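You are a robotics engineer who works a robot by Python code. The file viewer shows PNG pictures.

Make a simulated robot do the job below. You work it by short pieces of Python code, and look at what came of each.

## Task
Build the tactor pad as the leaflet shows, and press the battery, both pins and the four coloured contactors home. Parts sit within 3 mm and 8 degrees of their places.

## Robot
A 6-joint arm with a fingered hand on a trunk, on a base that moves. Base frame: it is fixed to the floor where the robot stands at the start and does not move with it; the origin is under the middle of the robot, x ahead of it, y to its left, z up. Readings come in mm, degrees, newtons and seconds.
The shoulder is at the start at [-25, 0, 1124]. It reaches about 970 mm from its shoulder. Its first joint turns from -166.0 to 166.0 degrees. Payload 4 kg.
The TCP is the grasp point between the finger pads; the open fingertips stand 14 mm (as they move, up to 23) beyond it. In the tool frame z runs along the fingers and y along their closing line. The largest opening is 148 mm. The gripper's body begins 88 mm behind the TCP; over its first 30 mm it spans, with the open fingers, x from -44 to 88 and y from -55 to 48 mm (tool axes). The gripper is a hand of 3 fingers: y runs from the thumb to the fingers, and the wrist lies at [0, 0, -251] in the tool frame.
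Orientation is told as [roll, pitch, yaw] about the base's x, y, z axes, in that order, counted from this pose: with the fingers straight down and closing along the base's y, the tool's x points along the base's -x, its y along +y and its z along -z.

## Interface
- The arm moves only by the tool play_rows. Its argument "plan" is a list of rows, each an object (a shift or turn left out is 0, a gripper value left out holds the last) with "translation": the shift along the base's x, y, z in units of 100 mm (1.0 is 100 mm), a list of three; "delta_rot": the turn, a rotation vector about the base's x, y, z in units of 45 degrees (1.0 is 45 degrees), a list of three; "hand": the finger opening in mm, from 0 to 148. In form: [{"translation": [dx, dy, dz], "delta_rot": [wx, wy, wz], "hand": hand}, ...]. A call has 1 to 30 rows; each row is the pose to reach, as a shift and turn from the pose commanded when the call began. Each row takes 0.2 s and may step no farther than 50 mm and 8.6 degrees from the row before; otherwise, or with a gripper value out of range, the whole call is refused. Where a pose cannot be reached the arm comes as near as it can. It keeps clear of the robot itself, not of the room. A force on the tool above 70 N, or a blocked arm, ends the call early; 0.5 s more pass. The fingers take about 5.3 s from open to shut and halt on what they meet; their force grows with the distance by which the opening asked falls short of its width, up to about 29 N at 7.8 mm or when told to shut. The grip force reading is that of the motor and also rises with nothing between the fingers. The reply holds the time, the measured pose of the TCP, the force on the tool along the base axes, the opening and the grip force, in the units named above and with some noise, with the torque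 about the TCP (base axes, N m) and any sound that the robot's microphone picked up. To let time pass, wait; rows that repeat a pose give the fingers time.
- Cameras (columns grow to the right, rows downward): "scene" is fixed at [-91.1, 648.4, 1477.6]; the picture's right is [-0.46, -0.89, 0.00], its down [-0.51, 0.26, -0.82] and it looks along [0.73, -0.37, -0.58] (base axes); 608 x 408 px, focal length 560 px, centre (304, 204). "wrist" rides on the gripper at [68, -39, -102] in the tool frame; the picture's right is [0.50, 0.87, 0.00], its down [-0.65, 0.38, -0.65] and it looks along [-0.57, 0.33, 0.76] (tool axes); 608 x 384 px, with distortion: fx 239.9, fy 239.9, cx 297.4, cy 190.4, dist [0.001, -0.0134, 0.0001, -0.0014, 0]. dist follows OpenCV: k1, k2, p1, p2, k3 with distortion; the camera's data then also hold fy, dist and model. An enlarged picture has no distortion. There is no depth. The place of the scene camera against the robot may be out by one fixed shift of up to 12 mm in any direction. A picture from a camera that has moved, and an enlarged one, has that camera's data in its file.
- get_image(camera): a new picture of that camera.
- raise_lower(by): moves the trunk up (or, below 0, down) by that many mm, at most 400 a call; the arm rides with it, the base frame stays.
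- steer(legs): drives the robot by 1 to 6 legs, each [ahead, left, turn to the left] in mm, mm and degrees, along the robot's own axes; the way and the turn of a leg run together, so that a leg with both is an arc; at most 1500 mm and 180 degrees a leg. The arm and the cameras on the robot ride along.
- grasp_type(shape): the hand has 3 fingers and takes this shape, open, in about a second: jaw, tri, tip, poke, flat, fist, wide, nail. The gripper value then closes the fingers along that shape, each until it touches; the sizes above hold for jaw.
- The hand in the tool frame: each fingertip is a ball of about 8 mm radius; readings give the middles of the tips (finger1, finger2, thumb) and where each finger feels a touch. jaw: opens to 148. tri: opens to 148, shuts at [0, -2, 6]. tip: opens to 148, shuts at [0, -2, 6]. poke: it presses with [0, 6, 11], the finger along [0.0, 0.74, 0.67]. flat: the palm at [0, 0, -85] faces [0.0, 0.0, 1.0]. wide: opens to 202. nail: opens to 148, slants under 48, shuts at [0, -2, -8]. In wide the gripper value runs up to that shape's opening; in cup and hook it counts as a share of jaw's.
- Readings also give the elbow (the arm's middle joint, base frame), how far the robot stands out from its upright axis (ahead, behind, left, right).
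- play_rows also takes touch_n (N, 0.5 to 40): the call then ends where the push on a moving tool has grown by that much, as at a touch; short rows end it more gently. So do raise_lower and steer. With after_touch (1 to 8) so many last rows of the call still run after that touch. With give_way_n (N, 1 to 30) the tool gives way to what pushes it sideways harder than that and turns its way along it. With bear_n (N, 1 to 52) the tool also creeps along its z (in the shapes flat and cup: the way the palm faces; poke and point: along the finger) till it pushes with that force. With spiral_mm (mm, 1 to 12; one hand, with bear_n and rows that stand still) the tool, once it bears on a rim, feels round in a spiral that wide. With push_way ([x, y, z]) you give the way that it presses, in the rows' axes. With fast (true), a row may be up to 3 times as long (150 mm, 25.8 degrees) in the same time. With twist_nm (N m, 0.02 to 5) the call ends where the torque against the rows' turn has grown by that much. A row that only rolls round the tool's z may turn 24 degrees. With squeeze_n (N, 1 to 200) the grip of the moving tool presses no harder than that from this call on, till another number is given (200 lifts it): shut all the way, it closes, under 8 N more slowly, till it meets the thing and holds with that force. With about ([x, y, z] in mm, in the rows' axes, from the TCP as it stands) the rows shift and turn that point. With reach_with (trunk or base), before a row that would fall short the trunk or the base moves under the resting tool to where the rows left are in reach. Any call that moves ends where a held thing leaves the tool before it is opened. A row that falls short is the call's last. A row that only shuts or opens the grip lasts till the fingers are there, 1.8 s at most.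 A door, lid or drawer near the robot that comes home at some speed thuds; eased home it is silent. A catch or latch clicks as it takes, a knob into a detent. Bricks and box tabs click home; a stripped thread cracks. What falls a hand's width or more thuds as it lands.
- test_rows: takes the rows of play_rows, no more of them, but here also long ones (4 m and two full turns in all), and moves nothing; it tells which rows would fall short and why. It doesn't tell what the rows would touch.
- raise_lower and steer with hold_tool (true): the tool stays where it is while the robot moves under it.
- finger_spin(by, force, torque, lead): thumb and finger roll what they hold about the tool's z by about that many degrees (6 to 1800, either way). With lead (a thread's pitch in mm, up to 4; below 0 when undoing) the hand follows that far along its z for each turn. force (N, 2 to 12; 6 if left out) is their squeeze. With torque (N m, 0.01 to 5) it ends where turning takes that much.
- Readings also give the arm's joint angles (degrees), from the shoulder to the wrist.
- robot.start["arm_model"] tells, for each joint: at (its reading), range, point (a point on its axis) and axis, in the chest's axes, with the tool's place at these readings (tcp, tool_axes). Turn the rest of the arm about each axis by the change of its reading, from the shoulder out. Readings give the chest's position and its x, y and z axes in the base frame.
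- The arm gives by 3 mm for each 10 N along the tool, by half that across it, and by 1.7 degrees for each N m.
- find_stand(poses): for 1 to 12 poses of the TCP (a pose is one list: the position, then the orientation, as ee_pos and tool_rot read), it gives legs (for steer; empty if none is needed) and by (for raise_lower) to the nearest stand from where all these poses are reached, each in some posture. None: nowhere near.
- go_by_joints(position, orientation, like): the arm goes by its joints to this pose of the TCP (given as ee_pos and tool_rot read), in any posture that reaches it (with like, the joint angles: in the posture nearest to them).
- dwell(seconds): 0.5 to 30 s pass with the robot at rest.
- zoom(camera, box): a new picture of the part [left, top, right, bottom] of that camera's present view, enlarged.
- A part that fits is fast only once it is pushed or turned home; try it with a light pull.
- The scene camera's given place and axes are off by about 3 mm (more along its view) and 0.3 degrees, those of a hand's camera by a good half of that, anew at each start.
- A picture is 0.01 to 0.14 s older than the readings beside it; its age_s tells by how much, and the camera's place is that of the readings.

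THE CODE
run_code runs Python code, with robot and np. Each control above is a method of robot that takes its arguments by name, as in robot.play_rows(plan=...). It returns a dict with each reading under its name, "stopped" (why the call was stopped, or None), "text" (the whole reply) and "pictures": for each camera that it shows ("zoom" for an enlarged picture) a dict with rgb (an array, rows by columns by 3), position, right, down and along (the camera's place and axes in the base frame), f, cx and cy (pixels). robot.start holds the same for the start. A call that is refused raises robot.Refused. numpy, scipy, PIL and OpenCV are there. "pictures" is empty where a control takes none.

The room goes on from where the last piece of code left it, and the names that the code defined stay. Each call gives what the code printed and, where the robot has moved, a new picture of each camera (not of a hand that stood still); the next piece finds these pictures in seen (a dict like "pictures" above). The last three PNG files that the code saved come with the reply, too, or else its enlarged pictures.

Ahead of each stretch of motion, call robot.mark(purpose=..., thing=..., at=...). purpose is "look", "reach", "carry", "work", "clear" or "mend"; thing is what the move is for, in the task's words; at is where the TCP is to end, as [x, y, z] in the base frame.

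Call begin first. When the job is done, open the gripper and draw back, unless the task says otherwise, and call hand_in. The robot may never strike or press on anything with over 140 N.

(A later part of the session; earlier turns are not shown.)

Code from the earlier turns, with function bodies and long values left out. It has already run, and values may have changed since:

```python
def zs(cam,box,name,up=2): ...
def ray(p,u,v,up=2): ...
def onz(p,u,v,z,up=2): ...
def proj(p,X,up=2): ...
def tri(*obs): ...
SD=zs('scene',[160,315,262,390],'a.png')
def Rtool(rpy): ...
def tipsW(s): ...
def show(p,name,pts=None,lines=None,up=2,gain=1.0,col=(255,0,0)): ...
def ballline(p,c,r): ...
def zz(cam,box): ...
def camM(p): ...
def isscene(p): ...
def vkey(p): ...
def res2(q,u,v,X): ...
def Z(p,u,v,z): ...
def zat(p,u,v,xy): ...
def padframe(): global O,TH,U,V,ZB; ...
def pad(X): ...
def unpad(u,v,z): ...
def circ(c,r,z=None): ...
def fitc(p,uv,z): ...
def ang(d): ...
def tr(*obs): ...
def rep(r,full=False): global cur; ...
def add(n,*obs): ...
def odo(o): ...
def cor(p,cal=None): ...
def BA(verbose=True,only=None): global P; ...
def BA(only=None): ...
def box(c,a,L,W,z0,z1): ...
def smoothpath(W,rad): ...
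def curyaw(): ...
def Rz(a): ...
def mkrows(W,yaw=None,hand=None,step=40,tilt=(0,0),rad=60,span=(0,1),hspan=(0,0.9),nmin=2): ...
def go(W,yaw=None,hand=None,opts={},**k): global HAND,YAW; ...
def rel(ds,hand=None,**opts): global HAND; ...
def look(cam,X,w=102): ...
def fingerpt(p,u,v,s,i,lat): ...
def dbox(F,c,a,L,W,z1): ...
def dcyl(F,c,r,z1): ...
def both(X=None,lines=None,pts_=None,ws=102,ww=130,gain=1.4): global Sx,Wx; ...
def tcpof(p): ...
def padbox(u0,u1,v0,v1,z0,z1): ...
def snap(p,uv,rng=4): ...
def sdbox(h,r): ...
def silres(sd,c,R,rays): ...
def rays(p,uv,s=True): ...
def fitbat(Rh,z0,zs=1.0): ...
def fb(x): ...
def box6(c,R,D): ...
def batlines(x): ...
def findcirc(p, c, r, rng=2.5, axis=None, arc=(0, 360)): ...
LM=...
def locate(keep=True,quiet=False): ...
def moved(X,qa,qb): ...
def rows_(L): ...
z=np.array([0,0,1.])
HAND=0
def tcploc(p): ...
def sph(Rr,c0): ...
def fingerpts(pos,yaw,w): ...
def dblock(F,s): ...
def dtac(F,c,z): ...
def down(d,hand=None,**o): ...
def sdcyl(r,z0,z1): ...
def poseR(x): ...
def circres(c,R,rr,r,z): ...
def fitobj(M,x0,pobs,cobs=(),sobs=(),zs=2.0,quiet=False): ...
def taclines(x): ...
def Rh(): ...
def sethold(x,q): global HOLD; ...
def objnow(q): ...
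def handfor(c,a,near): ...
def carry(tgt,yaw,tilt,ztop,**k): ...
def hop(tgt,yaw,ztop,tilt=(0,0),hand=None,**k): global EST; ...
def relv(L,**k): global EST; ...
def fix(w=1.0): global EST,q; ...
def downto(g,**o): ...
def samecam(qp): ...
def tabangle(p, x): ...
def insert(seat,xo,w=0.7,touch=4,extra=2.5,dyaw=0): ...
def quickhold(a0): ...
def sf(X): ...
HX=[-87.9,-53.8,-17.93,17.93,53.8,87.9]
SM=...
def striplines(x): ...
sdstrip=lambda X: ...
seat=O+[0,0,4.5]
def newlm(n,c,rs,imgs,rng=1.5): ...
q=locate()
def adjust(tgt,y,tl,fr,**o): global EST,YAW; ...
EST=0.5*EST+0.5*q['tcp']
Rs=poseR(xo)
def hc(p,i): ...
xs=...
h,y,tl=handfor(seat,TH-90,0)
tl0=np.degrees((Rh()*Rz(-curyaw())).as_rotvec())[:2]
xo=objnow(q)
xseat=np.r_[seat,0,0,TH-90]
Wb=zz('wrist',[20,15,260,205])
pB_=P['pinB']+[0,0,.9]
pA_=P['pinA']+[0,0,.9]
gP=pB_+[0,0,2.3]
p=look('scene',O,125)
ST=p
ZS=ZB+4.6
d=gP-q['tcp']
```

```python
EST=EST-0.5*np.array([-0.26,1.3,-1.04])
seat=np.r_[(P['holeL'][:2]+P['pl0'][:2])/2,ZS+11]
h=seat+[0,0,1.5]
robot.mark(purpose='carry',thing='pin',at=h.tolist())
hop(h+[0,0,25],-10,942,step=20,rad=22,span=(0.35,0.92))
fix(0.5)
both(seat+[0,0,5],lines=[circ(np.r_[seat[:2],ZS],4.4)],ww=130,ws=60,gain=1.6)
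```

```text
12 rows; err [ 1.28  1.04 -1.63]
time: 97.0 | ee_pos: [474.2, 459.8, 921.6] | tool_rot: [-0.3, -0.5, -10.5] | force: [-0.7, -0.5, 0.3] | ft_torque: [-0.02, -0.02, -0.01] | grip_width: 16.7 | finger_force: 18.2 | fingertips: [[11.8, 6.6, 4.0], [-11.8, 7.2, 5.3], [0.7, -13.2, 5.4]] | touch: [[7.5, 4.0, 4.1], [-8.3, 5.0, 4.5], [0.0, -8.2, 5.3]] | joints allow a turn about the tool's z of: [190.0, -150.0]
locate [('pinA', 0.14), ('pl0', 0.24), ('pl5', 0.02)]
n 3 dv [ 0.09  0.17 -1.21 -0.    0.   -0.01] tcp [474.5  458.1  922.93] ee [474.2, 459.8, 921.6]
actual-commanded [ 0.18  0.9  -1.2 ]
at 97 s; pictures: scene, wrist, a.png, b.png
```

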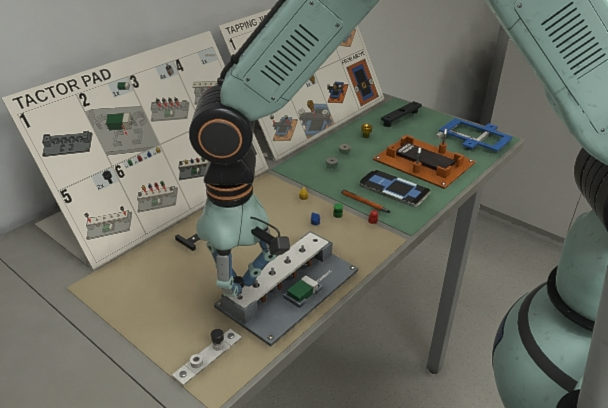

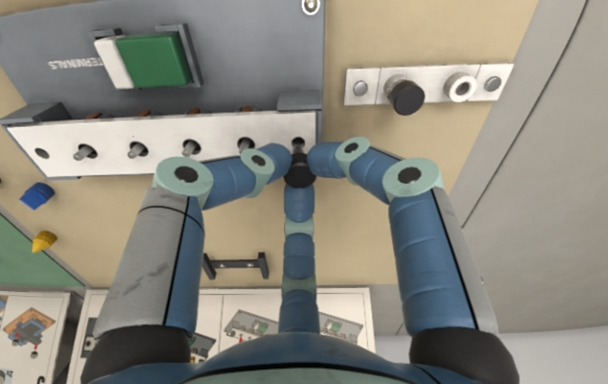

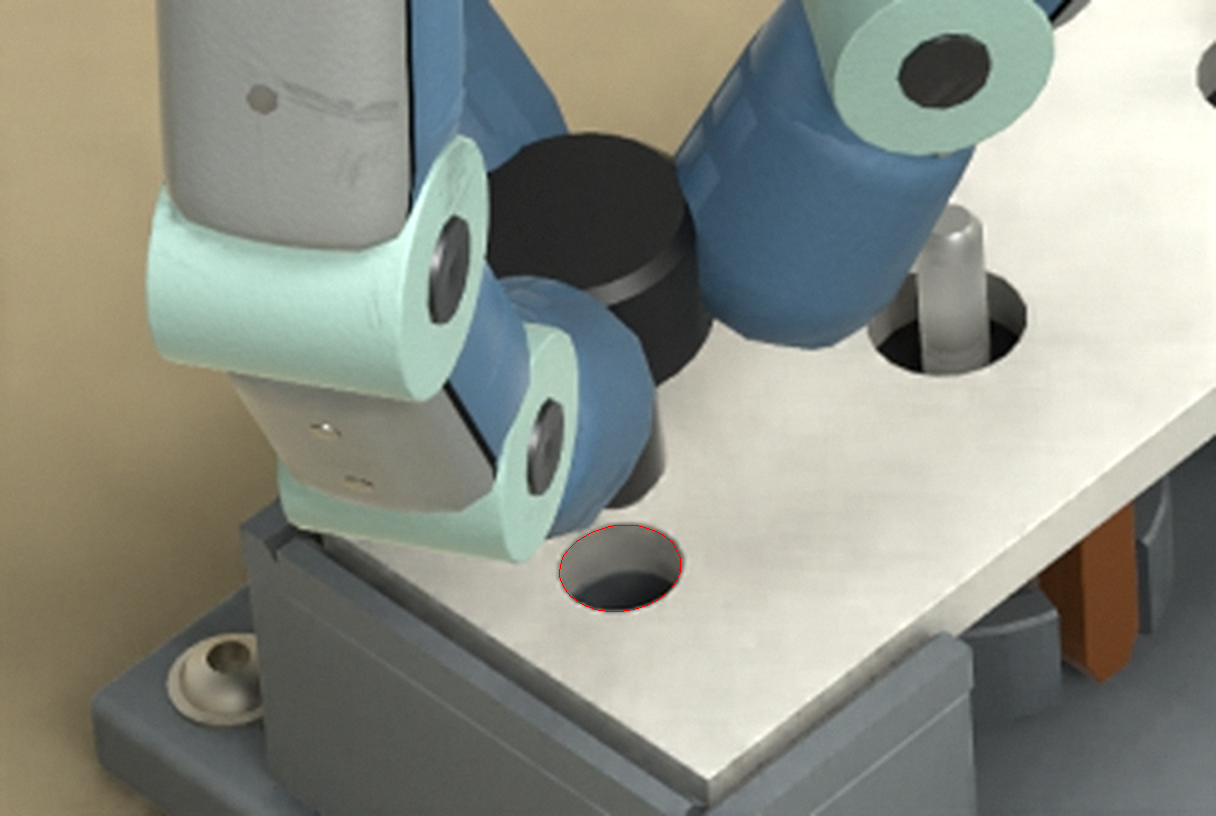

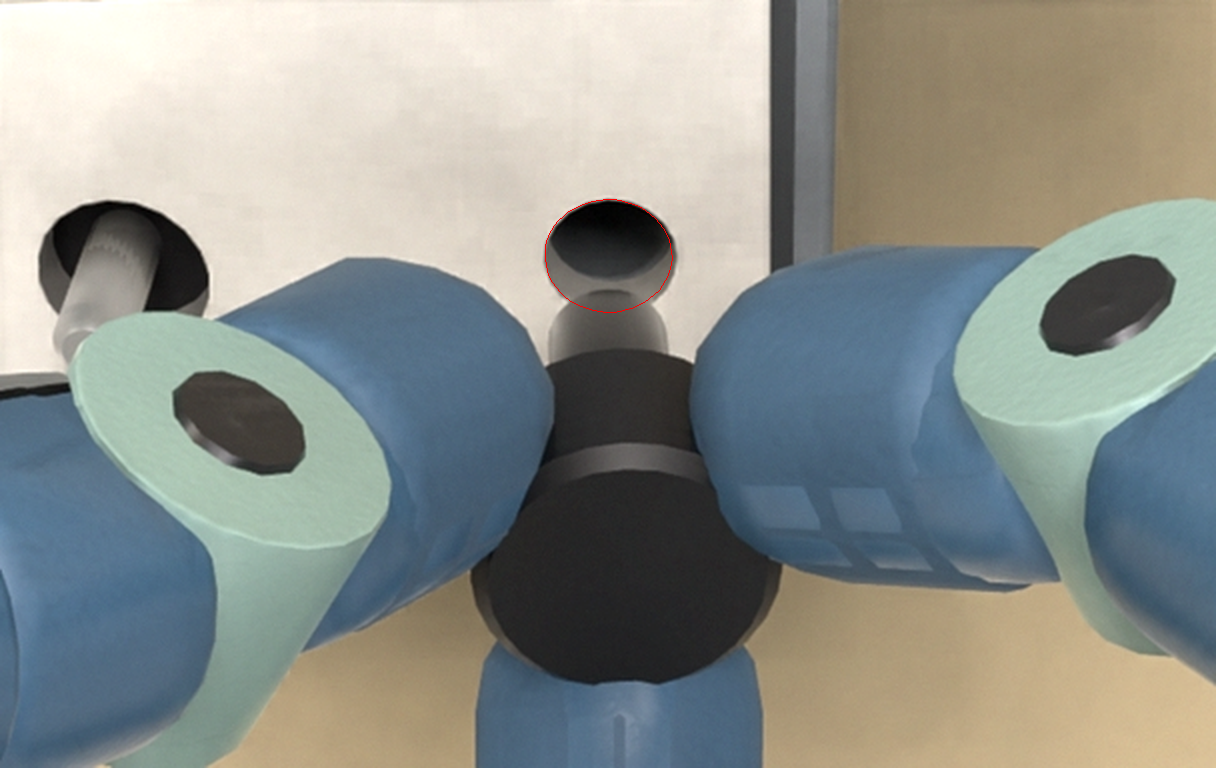

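```python
def sdrev(prof):
    # convex body of revolution, profile given as (r,z) from bottom to top
    pr=np.array([(0,prof[0][1])]+list(prof)+[(0,prof[-1][1])],float);e=np.diff(pr,axis=0);k=np.linalg.norm(e,axis=1)>1e-6;n=np.c_[e[:,1],-e[:,0]][k];n/=np.linalg.norm(n,axis=1)[:,None];b=(n*pr[:-1][k]).sum(1)
    return lambda X:(np.stack([np.linalg.norm(X[...,:2],axis=-1),X[...,2]],-1)@n.T-b).max(-1)
sdhead=sdrev([(8.9,-11),(8.9,-.9),(8,0)])
def pinlines(x,L=16):
    R=poseR(x).as_matrix();return [circ([0,0,z_],r_)@R.T+x[:3] for r_,z_ in [(8,0),(8.9,-.9),(8.9,-11),(3.85,-11-L+2.5),(2.6,-11-L)]]
for L in (14,15,16,17):
    sdsh=sdrev([(2.6,-11-L),(3.85,-8.5-L),(3.85,-10)])
    xp=fitobj({},[*(q['tcp']-[0,0,1.5]),0,0,0],[],[(Sx,[(620,277),(660,253),(682,222)],8,0),(Sx,[(630,297),(670,268)],8.9,-.9),(Wx,[(560,485),(630,470),(690,479),(492,560),(765,570)],8,0),(Wx,[(570,453),(630,443),(685,450)],8.9,-.9)],
      [(Sx,[(530,146),(590,132),(650,147),(672,373),(700,345)],sdhead),(Wx,[(570,358),(625,349),(675,357),(472,580),(490,630),(560,675),(630,683),(700,671),(755,635),(780,580)],sdhead),
       (Sx,[(662,435),(665,465),(650,490),(625,506)],sdsh),(Wx,[(549,345),(560,315),(607,290),(655,313),(667,345)],sdsh)],zs=1)
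    print(L,'tip',xp[:3]+poseR(xp).apply([0,0,-11-L])-[*seat[:2],ZS],xp[:3]-q['tcp'])
    if L==16: xp16=xp
show(cor(Sx),'a.png',None,pinlines(xp16),gain=1.6);show(cor(Wx),'b.png',None,pinlines(xp16),gain=1.6)
```

```text
pose [474.26 458.59 922.36  -4.14   2.26   0.  ] sd [ 0.19  0.08  0.25  0.34  0.47 90.  ] maxres 0.91
14 tip [-1.04 -0.41 10.82] [-0.24  0.5  -0.57]
pose [474.41 458.63 922.25  -3.74   1.42   0.  ] sd [ 0.17  0.07  0.21  0.29  0.28 90.  ] maxres 0.45
15 tip [-0.56 -0.26  9.69] [-0.1   0.53 -0.67]
pose [474.5  458.67 922.22  -3.38   0.45   0.  ] sd [ 0.14  0.07  0.18  0.26  0.24 90.  ] maxres 0.31
16 tip [-0.03 -0.13  8.64] [-0.01  0.57 -0.71]
pose [474.45 458.68 922.34  -3.13  -0.56  -0.  ] sd [ 0.14  0.07  0.18  0.23  0.25 90.  ] maxres 0.35
17 tip [ 0.41 -0.06  7.76] [-0.05  0.58 -0.59]
at 97 s; pictures: a.png, b.png
```

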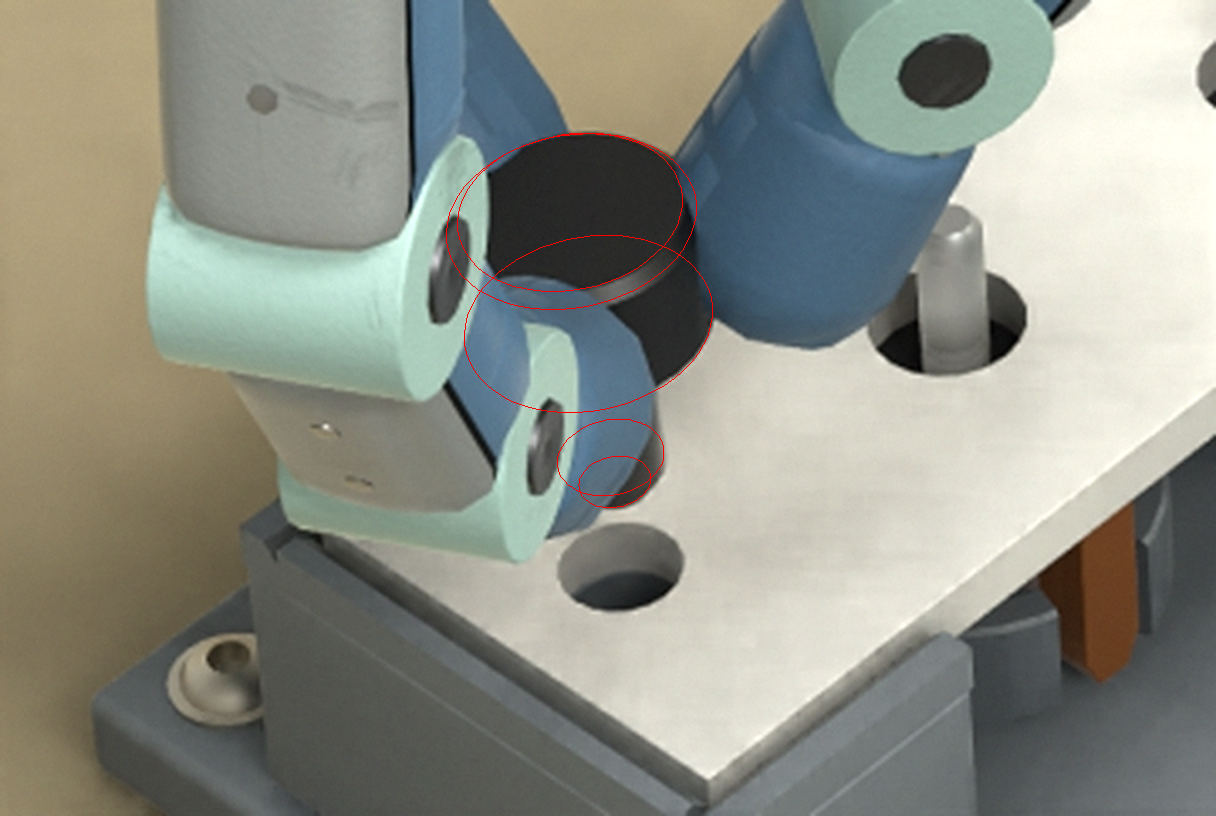

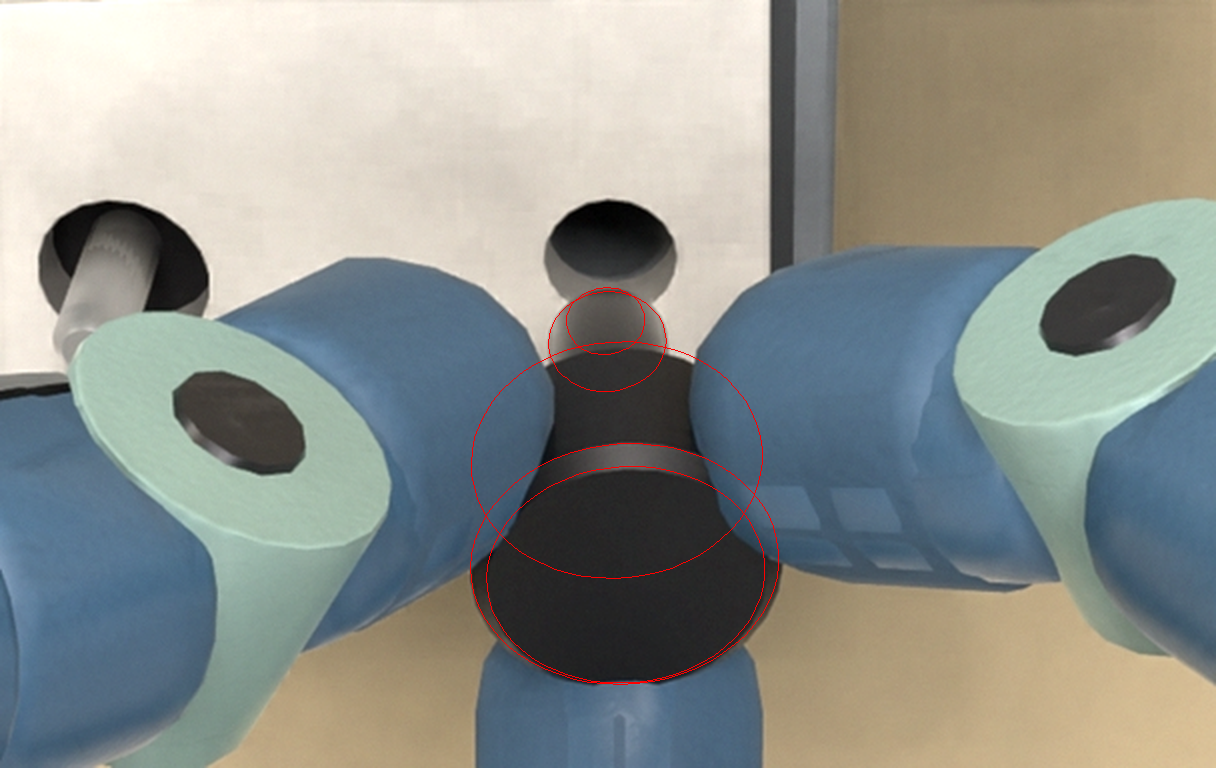

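```python
sdhead=sdrev([(8.9,-10.5),(8.9,-1),(7.9,0)]);sdsh=sdrev([(2.6,-27),(3.85,-24.5),(3.85,-10)])
def pinlines(x):
    R=poseR(x).as_matrix();return [circ([0,0,z_],r_)@R.T+x[:3] for r_,z_ in [(7.9,0),(8.9,-1),(8.9,-10.5),(3.85,-24.5),(2.6,-27)]]
xp=xp16.copy();xp[4]=0.2;sethold(xp,q);seat[2]=ZS+10.5
# the strip's big holes as further landmarks
for i in range(1,5):
    c=unpad(HX[i],0,4.6);uv=findcirc(ST,c,5.8,1)[0];P['pl%d'%i]=Z(ST,*uv,ZS);LM['pl%d'%i]=5.8
LM.pop('pl0')
h,y,tl=handfor(seat,0,0);print(h,y,tl)
adjust(h+[0,0,19],y,tl,[(.5,.35),(1,.75),(1,1)])
fix(0.6);xo=objnow(q);tip=xo[:3]+poseR(xo).apply([0,0,-27]);print(xo,tip-[*seat[:2],ZS])
both(seat+[0,0,2],lines=pinlines(xo),ww=130,ws=60,gain=1.6)
if np.linalg.norm((tip-seat)[:2])<1.6:
    d=h-EST;r=rel([[*d[:2],-z_] for z_ in np.linspace(1.5,-d[2]+1,9)],touch_n=5)
    fix(1.0);xo=objnow(q);print(xo,xo[:3]-seat)
    both(seat+[0,0,2],lines=pinlines(xo),ww=130,ws=60,gain=1.6)
```

```text
[474.32 456.59 897.8 ] -10.51702561358532 [ 2.99 -0.64]
time: 97.9 | ee_pos: [475.6, 459.4, 915.0] | tool_rot: [3.3, 0.3, -10.6] | force: [-0.1, 0.4, -0.1] | ft_torque: [0.0, 0.05, 0.01] | grip_width: 16.7 | finger_force: 18.3 | fingertips: [[11.8, 6.6, 4.0], [-11.8, 7.2, 5.3], [0.7, -13.2, 5.4]] | touch: [[7.6, 3.9, 3.6], [-8.0, 4.6, 4.8], [0.7, -7.5, 5.2]] | joints allow a turn about the tool's z of: [190.0, -150.0]
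locate [('pinA', 0.01), ('pl3', 0.03), ('pl4', 0.02)]
n 3 dv [ 0.96  0.36 -0.29  0.   -0.02  0.01] tcp [475.39 457.76 915.59] ee [475.6, 459.4, 915.0]
actual-commanded [ 1.07  1.17 -1.21]
[475.38 458.38 914.92   0.31   0.33  -0.1 ] [0.91 1.32 1.29]
at 98 s; pictures: scene, wrist, a.png, b.png
```

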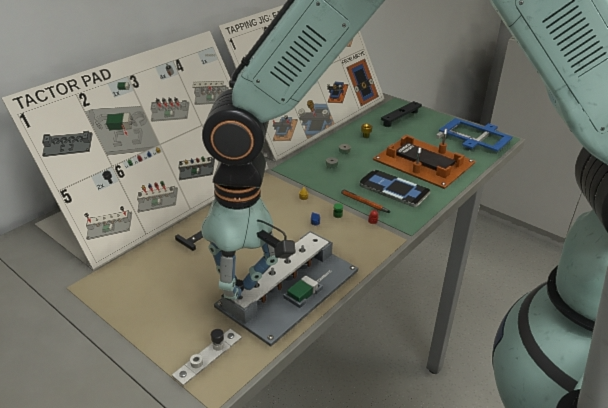

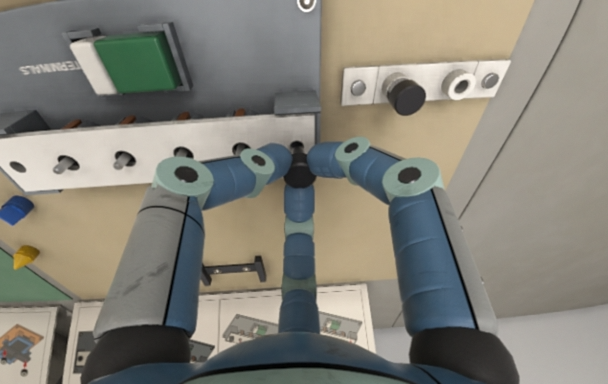

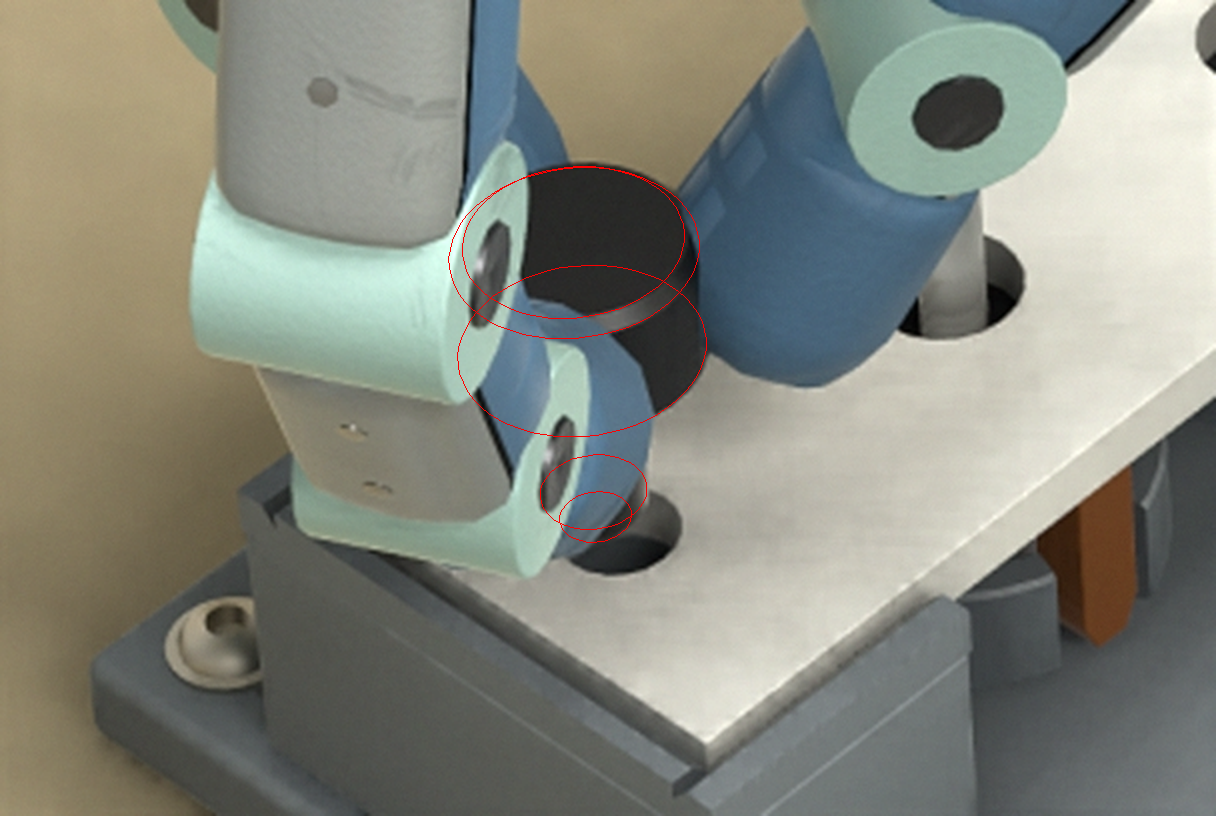

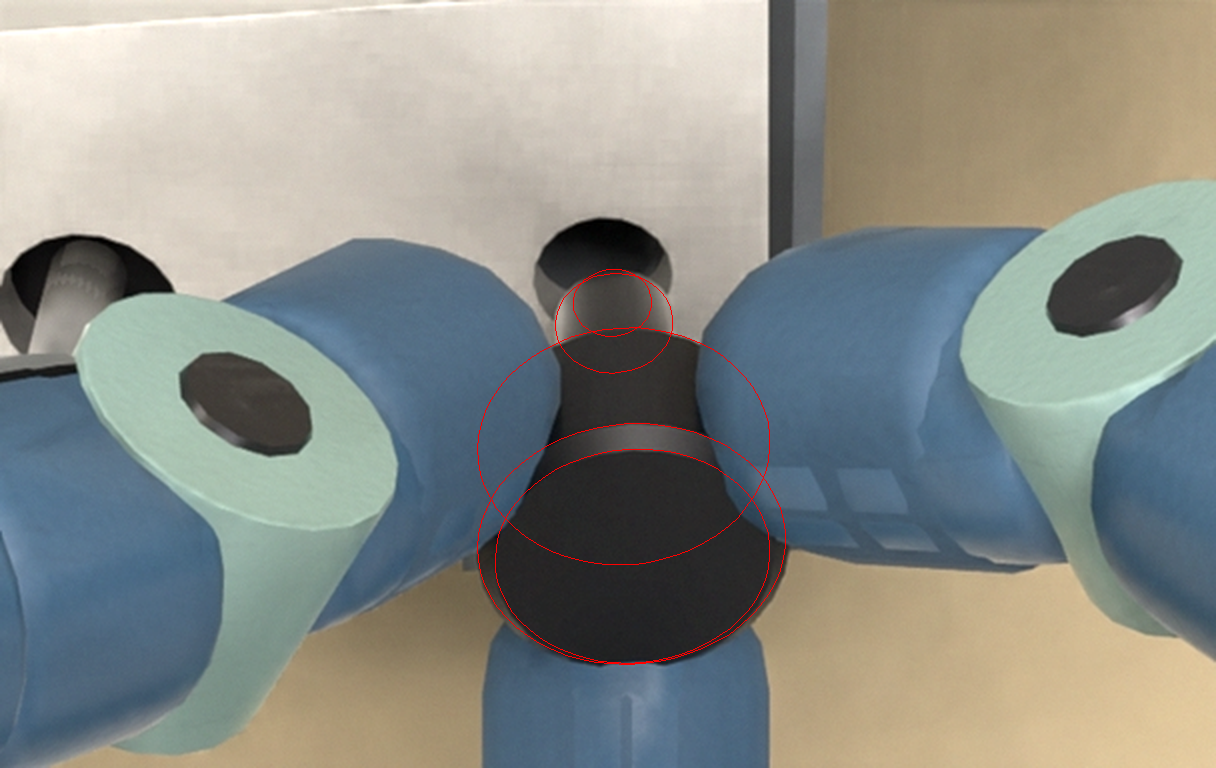

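```python
d=h-EST;r=rel([[*d[:2],-z_] for z_ in np.r_[0,np.linspace(1.5,-d[2]+1,8)]],touch_n=5)
fix(1.0);xo=objnow(q);print(xo,xo[:3]-seat)
both(seat+[0,0,2],lines=pinlines(xo),ww=130,ws=60,gain=1.6)
```

```text
time: 99.8 | ee_pos: [474.4, 457.1, 907.2] | tool_rot: [3.3, 0.3, -10.6] | force: [-0.4, 0.4, -2.9] | ft_torque: [0.01, -0.02, 0.01] | grip_width: 16.7 | finger_force: 17.3 | fingertips: [[13.0, 6.4, 3.7], [-11.3, 7.5, 5.5], [-0.6, -13.9, 4.6]] | touch: [[7.7, 3.7, 3.3], [-6.5, 3.9, 5.0], [0.1, -8.3, 5.3]] | joints allow a turn about the tool's z of: [190.0, -150.0] | stopped in row 7: the force on the tool changed by as much as was asked; the commanded pose now lies on the row's line, as far along as the tool got
locate [('pinA', 0.02), ('pl3', 0.02), ('pl4', 0.06)]
n 3 dv [ 0.15 -0.77  0.04  0.01 -0.03  0.03] tcp [474.65 456.28 907.27] ee [474.4, 457.1, 907.2]
actual-commanded [-0.31 -1.01 -8.8 ]
[474.64 456.9  906.6    0.31   0.33  -0.1 ] [ 0.32 -0.31  9.47]
at 100 s; pictures: scene, wrist, a.png, b.png
```

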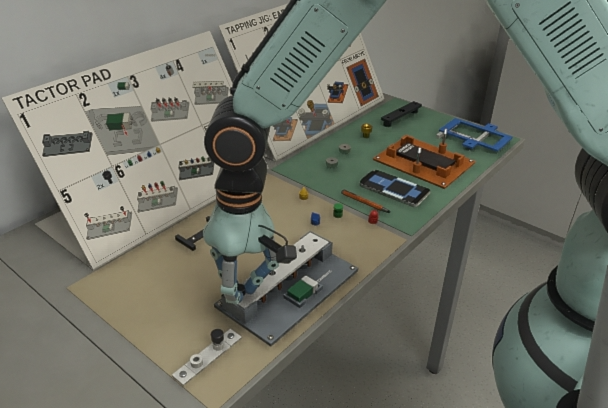

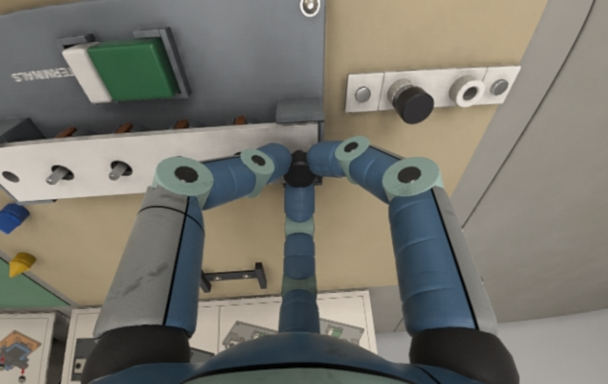

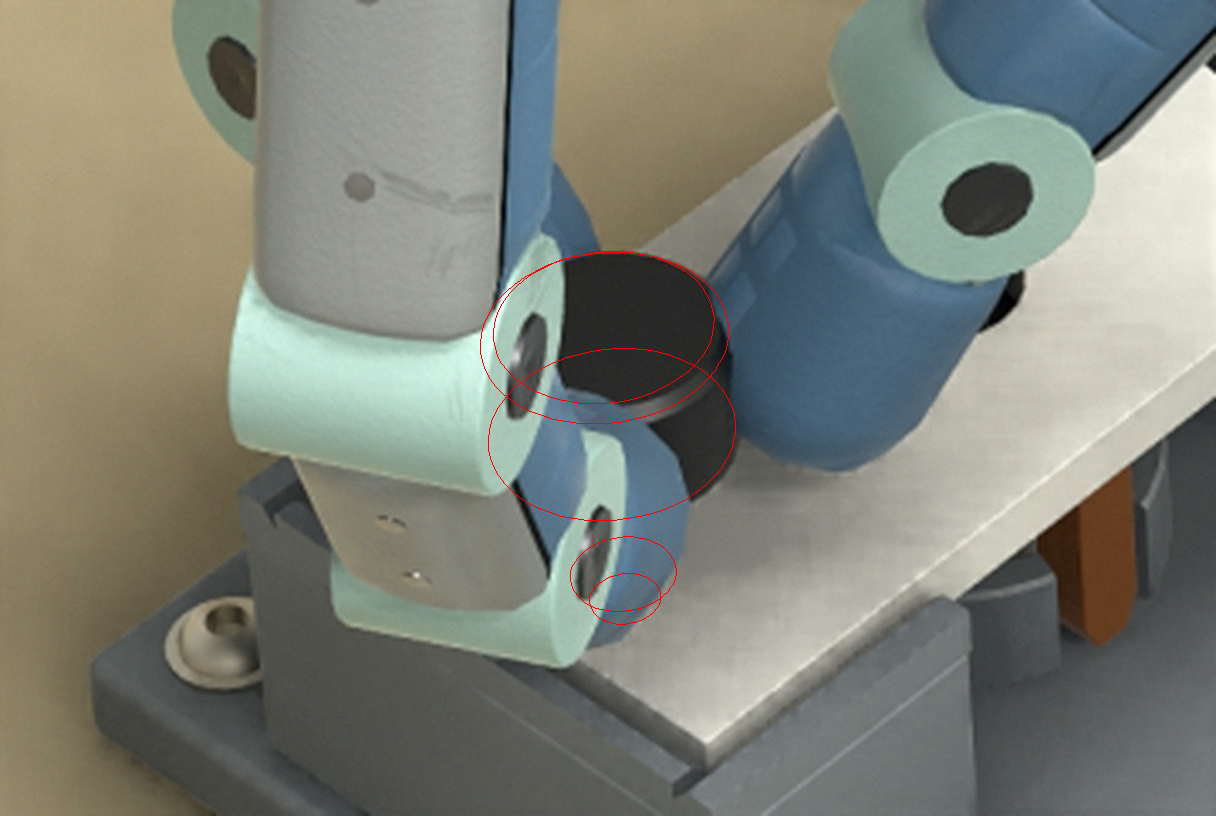

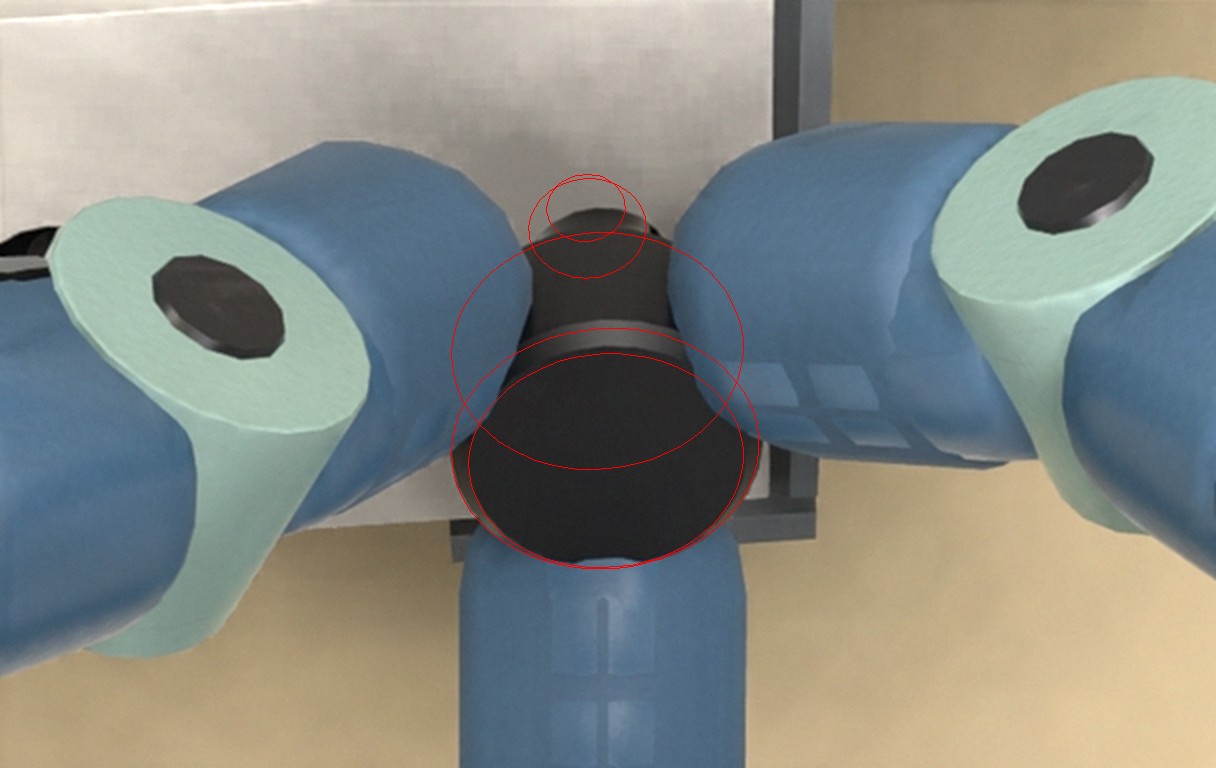

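```python
robot.mark(purpose='work',thing='pin',at=(EST-[0,0,4]).tolist())
r=rel([[0,0,-z_] for z_ in (2,4,6,7.5)],touch_n=16)
fix(1.0);xo=objnow(q);print(xo,xo[:3]-seat)
both(seat+[0,0,2],lines=pinlines(xo),ww=130,ws=60,gain=1.6)
```

```text
time: 101.0 | ee_pos: [473.6, 458.0, 903.4] | tool_rot: [3.5, 0.3, -10.6] | force: [-0.2, 0.3, 6.4] | ft_torque: [0.0, 0.0, -0.02] | grip_width: 16.7 | finger_force: 18.2 | fingertips: [[13.0, 6.4, 3.7], [-11.6, 7.1, 5.4], [0.2, -12.9, 5.5]] | touch: [[7.9, 3.7, 3.9], [-7.4, 5.5, 3.6], [0.4, -8.3, 5.3]] | joints allow a turn about the tool's z of: [190.0, -150.0]
locate [('pl3', 0.07), ('pl4', 0.05)]
n 2 dv [ 1.22  0.03  0.34 -0.   -0.01  0.  ] tcp [474.15 456.07 903.98] ee [473.6, 458.0, 903.4]
actual-commanded [-0.5  -0.22 -3.3 ]
[474.15 456.68 903.31   0.5    0.29  -0.1 ] [-0.17 -0.52  6.18]
at 101 s; pictures: scene, wrist, a.png, b.png
```

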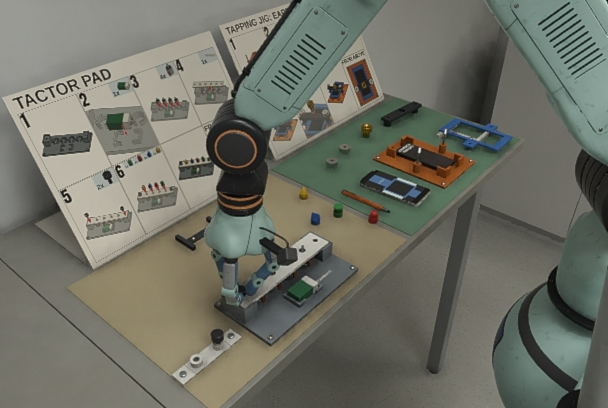

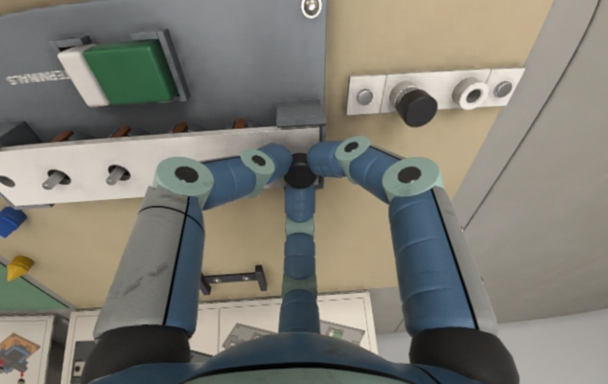

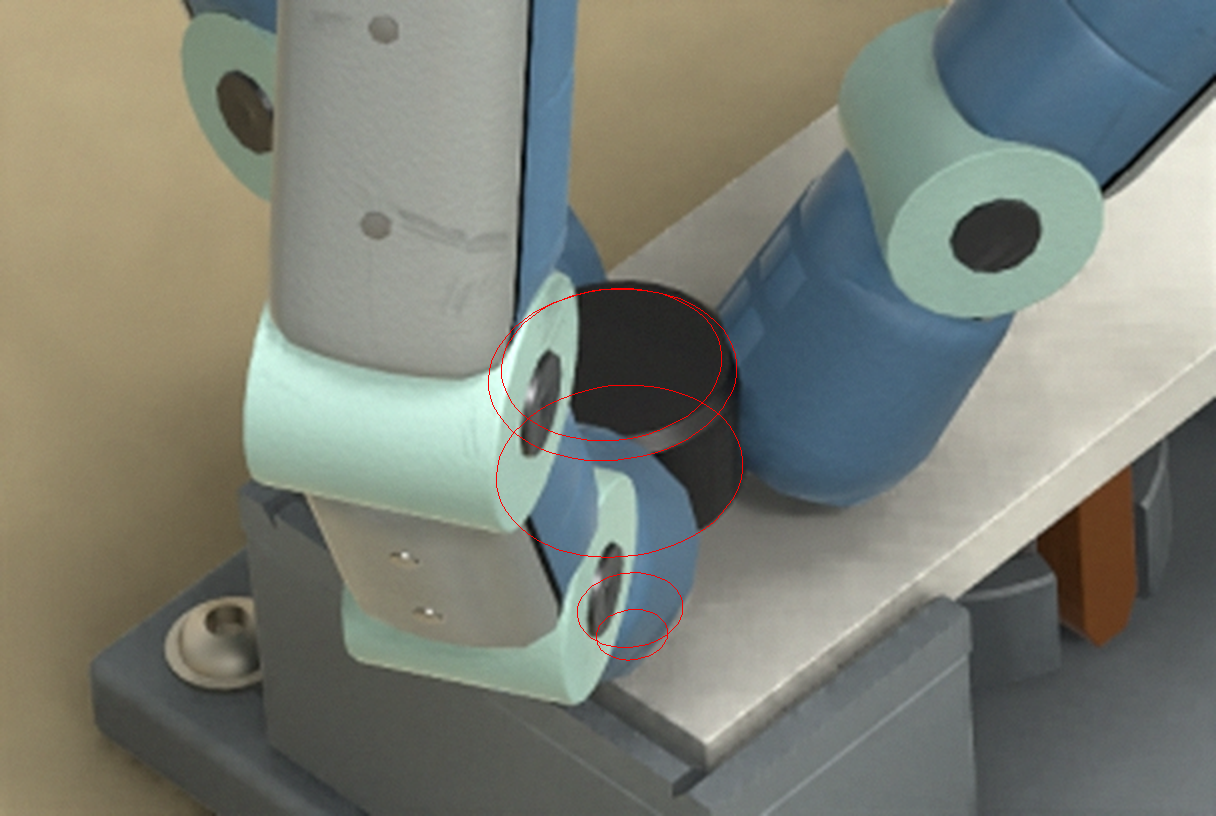

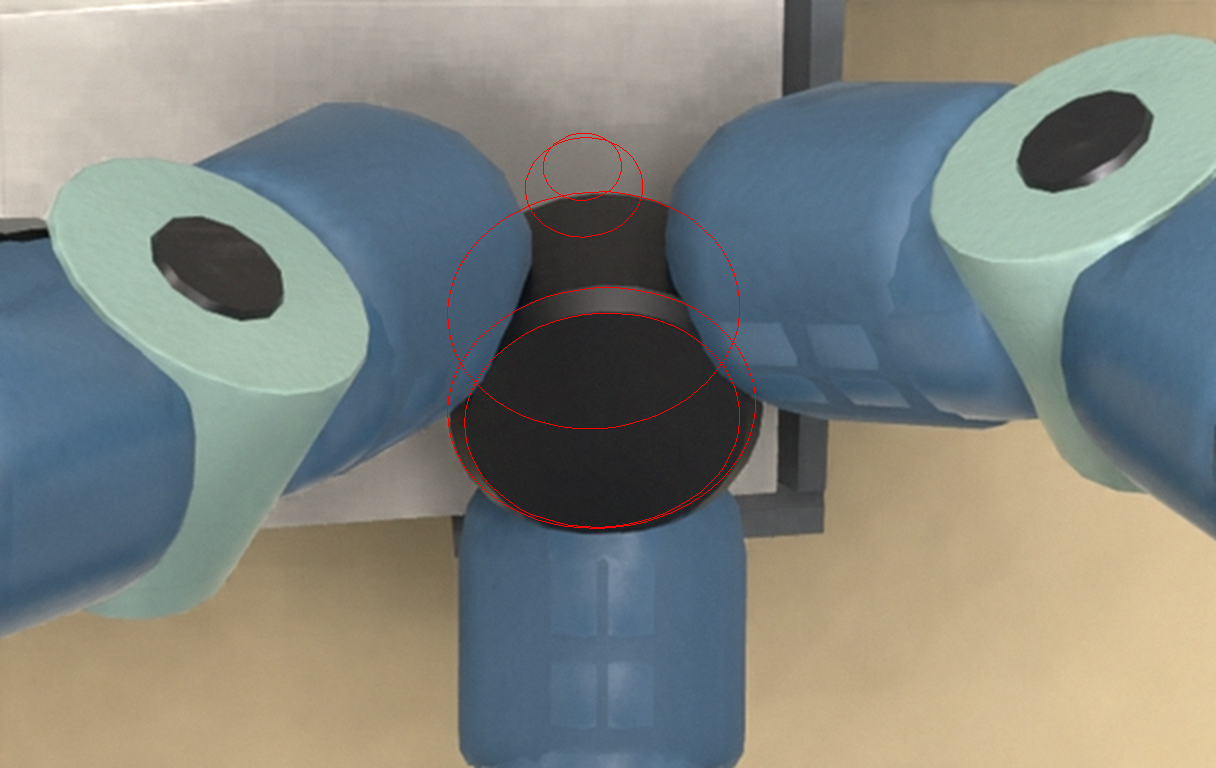

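```python
def regrip_top(dz,dxy=(0,0),opening=25,first=2.0,shut=0):
    global HAND,EST
    rv=np.degrees((Rz(curyaw())*Rh().inv()).as_rotvec())/45;d=np.array([dxy[0],dxy[1],0.])
    L=[(first*z,opening,0),(first*z,opening,0),((first+dz)/2*z,opening,.3),(dz*z+d*.7,opening,.8),(dz*z+d,shut,1),(dz*z+d,shut,1)]
    r=robot.play_rows(plan=[dict(translation=[float(v)/100 for v in t],delta_rot=[float(v*a) for v in rv],hand=float(h_)) for t,h_,a in L]);HAND=shut;rep(r);EST=EST+dz*z+d;return r
regrip_top(22.5,(0.2,0.8),first=3.5)
fix(1.0);print(q['tcp']-seat)
assert np.linalg.norm((q['tcp']-seat)[:2])<2.5
robot.mark(purpose='work',thing='pin',at=(seat+[0,0,14]).tolist())
d=(seat-q['tcp'])[:2]*.6;D=q['tcp'][2]-seat[2]-14+14
r=rel([[*d,-z_] for z_ in np.arange(3,D+1,2.5)],touch_n=28)
fix(1.0);print(q['tcp']-seat)
both(seat+[0,0,0],lines=pinlines(np.r_[seat,0,0,0])[:3],ww=130,ws=60,gain=1.6)
```

```text
time: 102.6 | ee_pos: [474.4, 458.7, 923.1] | tool_rot: [0.1, 0.0, -10.6] | force: [1.0, 0.0, 0.8] | ft_torque: [0.0, 0.02, -0.01] | grip_width: 0.1 | finger_force: 1.2 | fingertips: [[8.2, 4.7, 7.3], [-7.1, 4.2, 7.4], [0.2, -7.8, 6.1]] | joints allow a turn about the tool's z of: [190.0, -150.0]
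locate [('pinA', 0.08), ('pl5', 0.06), ('pl1', 0.12), ('pl2', 0.07), ('pl3', 0.04), ('pl4', 0.03)]
n 6 dv [-1.32 -0.33 -0.32  0.02 -0.01  0.  ] tcp [474.7  456.34 923.43] ee [474.4, 458.7, 923.1]
actual-commanded [ 0.34 -0.53 -3.04]
[ 0.38 -0.86 26.3 ]
time: 105.1 | ee_pos: [474.3, 461.1, 913.4] | tool_rot: [0.0, -0.2, -10.4] | force: [1.5, 2.1, 3.8] | ft_torque: [0.03, -0.05, 0.0] | grip_width: 0.1 | finger_force: 18.1 | fingertips: [[6.4, 3.9, 6.3], [-5.5, 3.6, 6.1], [-0.4, -4.8, 5.6]] | joints allow a turn about the tool's z of: [190.0, -150.0] | heard: snap | stopped in row 10: the force on the tool changed by as much as was asked; the commanded pose now lies on the row's line, as far along as the tool got
locate [('pl5', 0.03), ('pl1', 0.03), ('pl2', 0.07), ('pl3', 0.05), ('pl4', 0.02)]
n 5 dv [-0.59  0.35 -0.44 -0.01 -0.03 -0.04] tcp [475.5  459.07 913.15] ee [474.3, 461.1, 913.4]
actual-commanded [  0.8    2.73 -10.29]
[ 1.18  1.86 16.02]
at 105 s; pictures: scene, wrist, a.png, b.png
```

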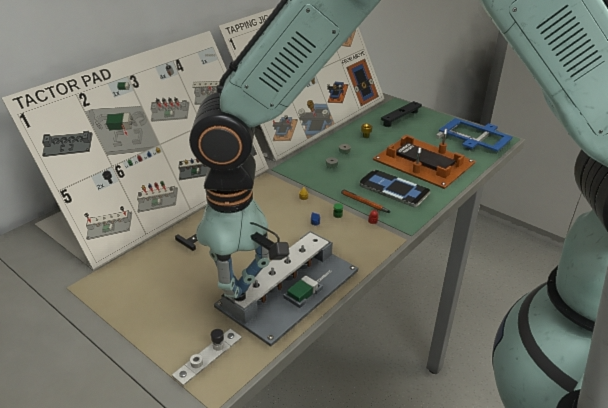

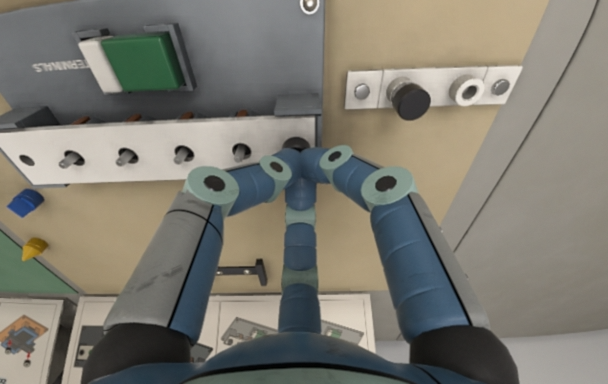

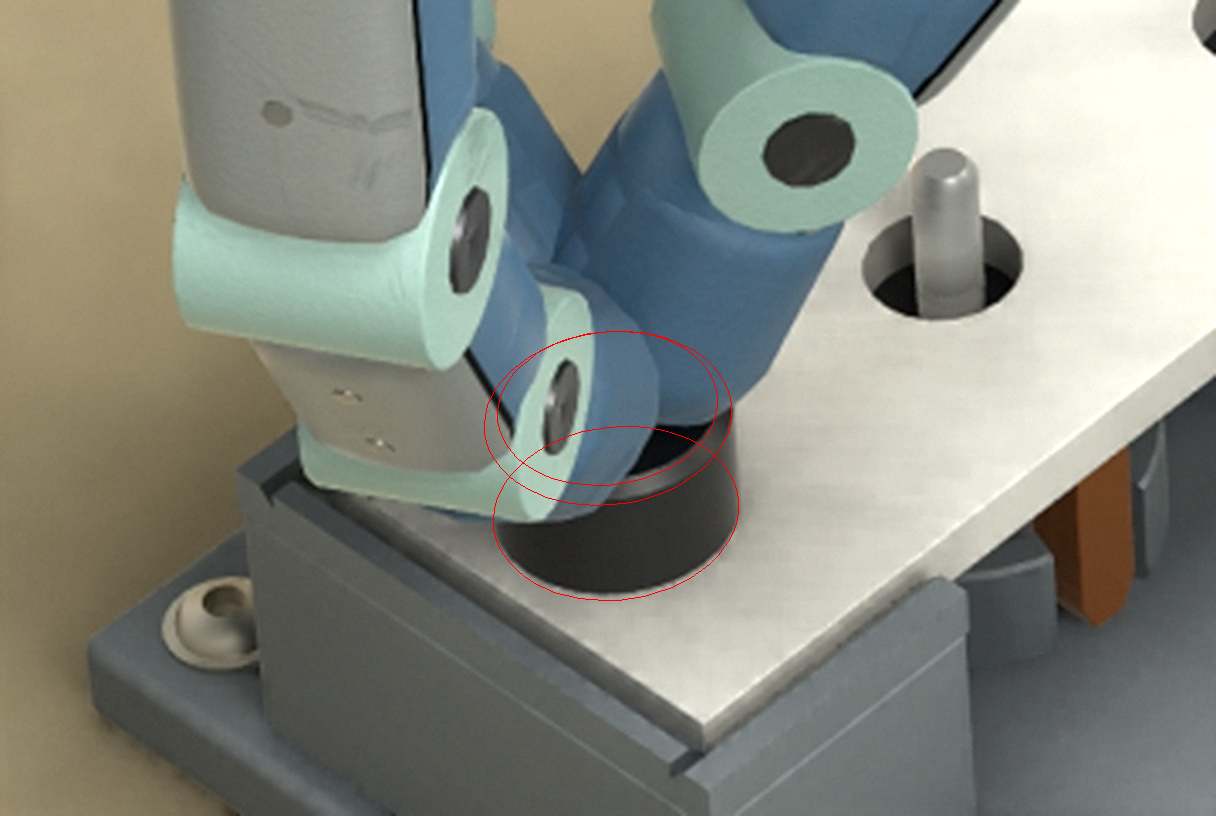

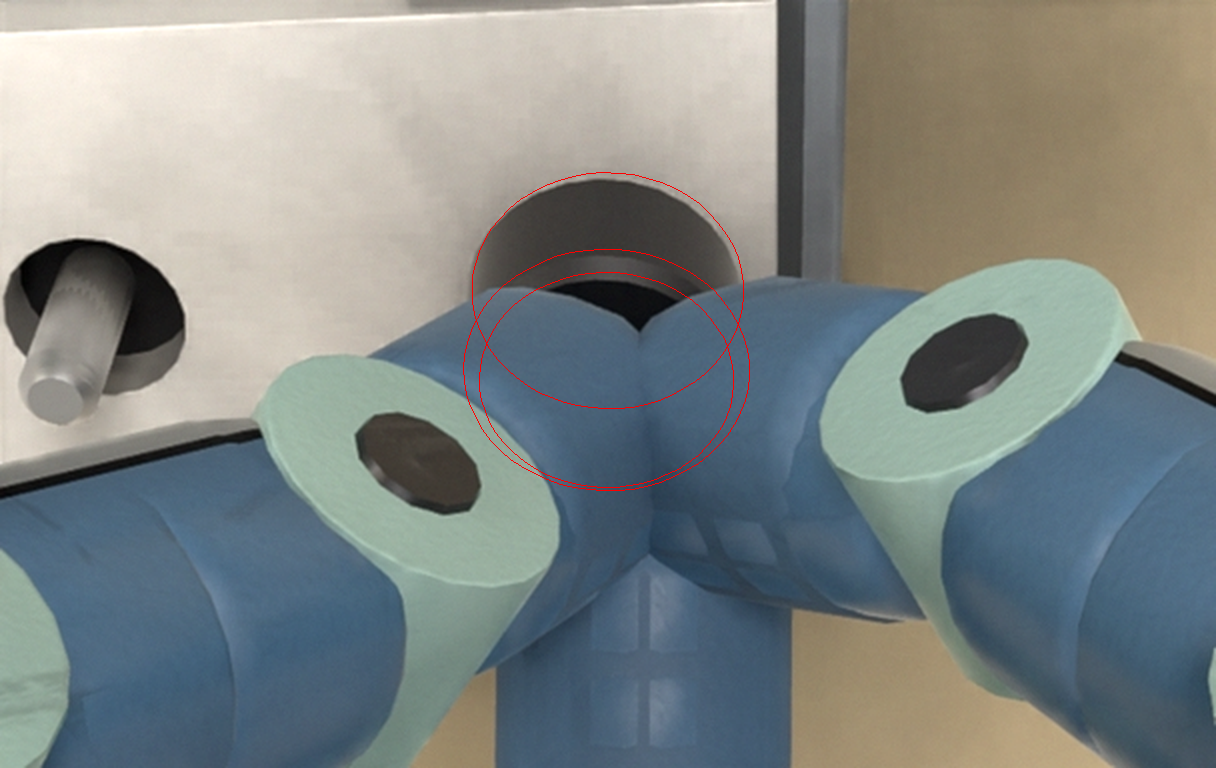

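```python
gP=pA_+[0,0,2.0]
robot.mark(purpose='reach',thing='pin',at=gP.tolist())
EST=EST-[0.3,0.5,1]
hop(gP+[0,0,18],2,935,hand=30,hspan=(0.2,0.95),span=(0.2,0.92),rad=22,step=22)
fix(0.5)
downto(gP);fix(0.6);print(q['tcp']-gP)
d=gP-EST
assert np.linalg.norm(d)<2.5
r=relv([d]*2 if np.linalg.norm(d)>0.8 else [[0,0,0]],hand=8,squeeze_n=18)
LM.pop('pinA');fix(0.5)
both(pA_-[0,0,8],lines=[circ(P['pinA'],8.8)],ww=130,ws=70)
```

```text
7 rows; err [-1.83  0.39 -1.69]
time: 107.1 | ee_pos: [425.2, 513.3, 902.9] | tool_rot: [0.1, 0.1, 2.2] | force: [-0.3, -0.3, 0.3] | ft_torque: [0.0, 0.0, 0.03] | grip_width: 29.7 | finger_force: 0.1 | fingertips: [[19.6, 10.9, 5.8], [-19.9, 10.9, 6.3], [-0.3, -23.1, 5.9]] | joints allow a turn about the tool's z of: [190.0, -150.0]
locate [('pinA', 0.06), ('pl2', 0.08)]
n 2 dv [ 1.1  -0.44  0.6   0.01 -0.01  0.05] tcp [425.94 511.28 902.45] ee [425.2, 513.3, 902.9]
actual-commanded [-1.99  0.91 -0.88]
time: 108.3 | ee_pos: [427.7, 510.5, 885.3] | tool_rot: [0.0, 0.1, 2.1] | force: [0.6, -0.2, 0.1] | ft_torque: [0.01, -0.01, 0.01] | grip_width: 29.7 | finger_force: 0.1 | fingertips: [[19.6, 10.9, 5.8], [-19.9, 10.9, 6.3], [-0.3, -23.1, 5.9]] | joints allow a turn about the tool's z of: [190.0, -150.0]
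locate [('pinA', 0.08), ('pl1', 0.03), ('pl2', 0.05)]
n 3 dv [-0.1  -0.93 -0.14  0.   -0.03  0.05] tcp [428.08 509.72 886.34] ee [427.7, 510.5, 885.3]
actual-commanded [ 0.15 -0.65  1.  ]
[ 0.15 -0.65  1.  ]
time: 109.5 | ee_pos: [427.6, 510.5, 885.3] | tool_rot: [0.0, 0.1, 2.1] | force: [-0.6, -0.1, 0.3] | mean force: [0.19, 0.07, 0.12] | ft_torque: [0.02, -0.03, 0.03] | grip_width: 21.2 | finger_force: 17.7 | fingertips: [[11.4, 7.7, 2.6], [-12.2, 5.9, 3.2], [-0.2, -14.1, 4.0]] | touch: [[8.0, 3.8, 3.9], [-6.8, 4.4, 4.0], [0.2, -8.7, 3.1]] | joints allow a turn about the tool's z of: [190.0, -150.0]
locate [('pl1', 0.03), ('pl2', 0.04)]
n 2 dv [ 0.02 -1.17  0.02  0.01 -0.02  0.01] tcp [427.84 509.73 886.07] ee [427.6, 510.5, 885.3]
actual-commanded [-0.17 -0.25  0.14]
at 110 s; pictures: scene, wrist, a.png, b.png
```

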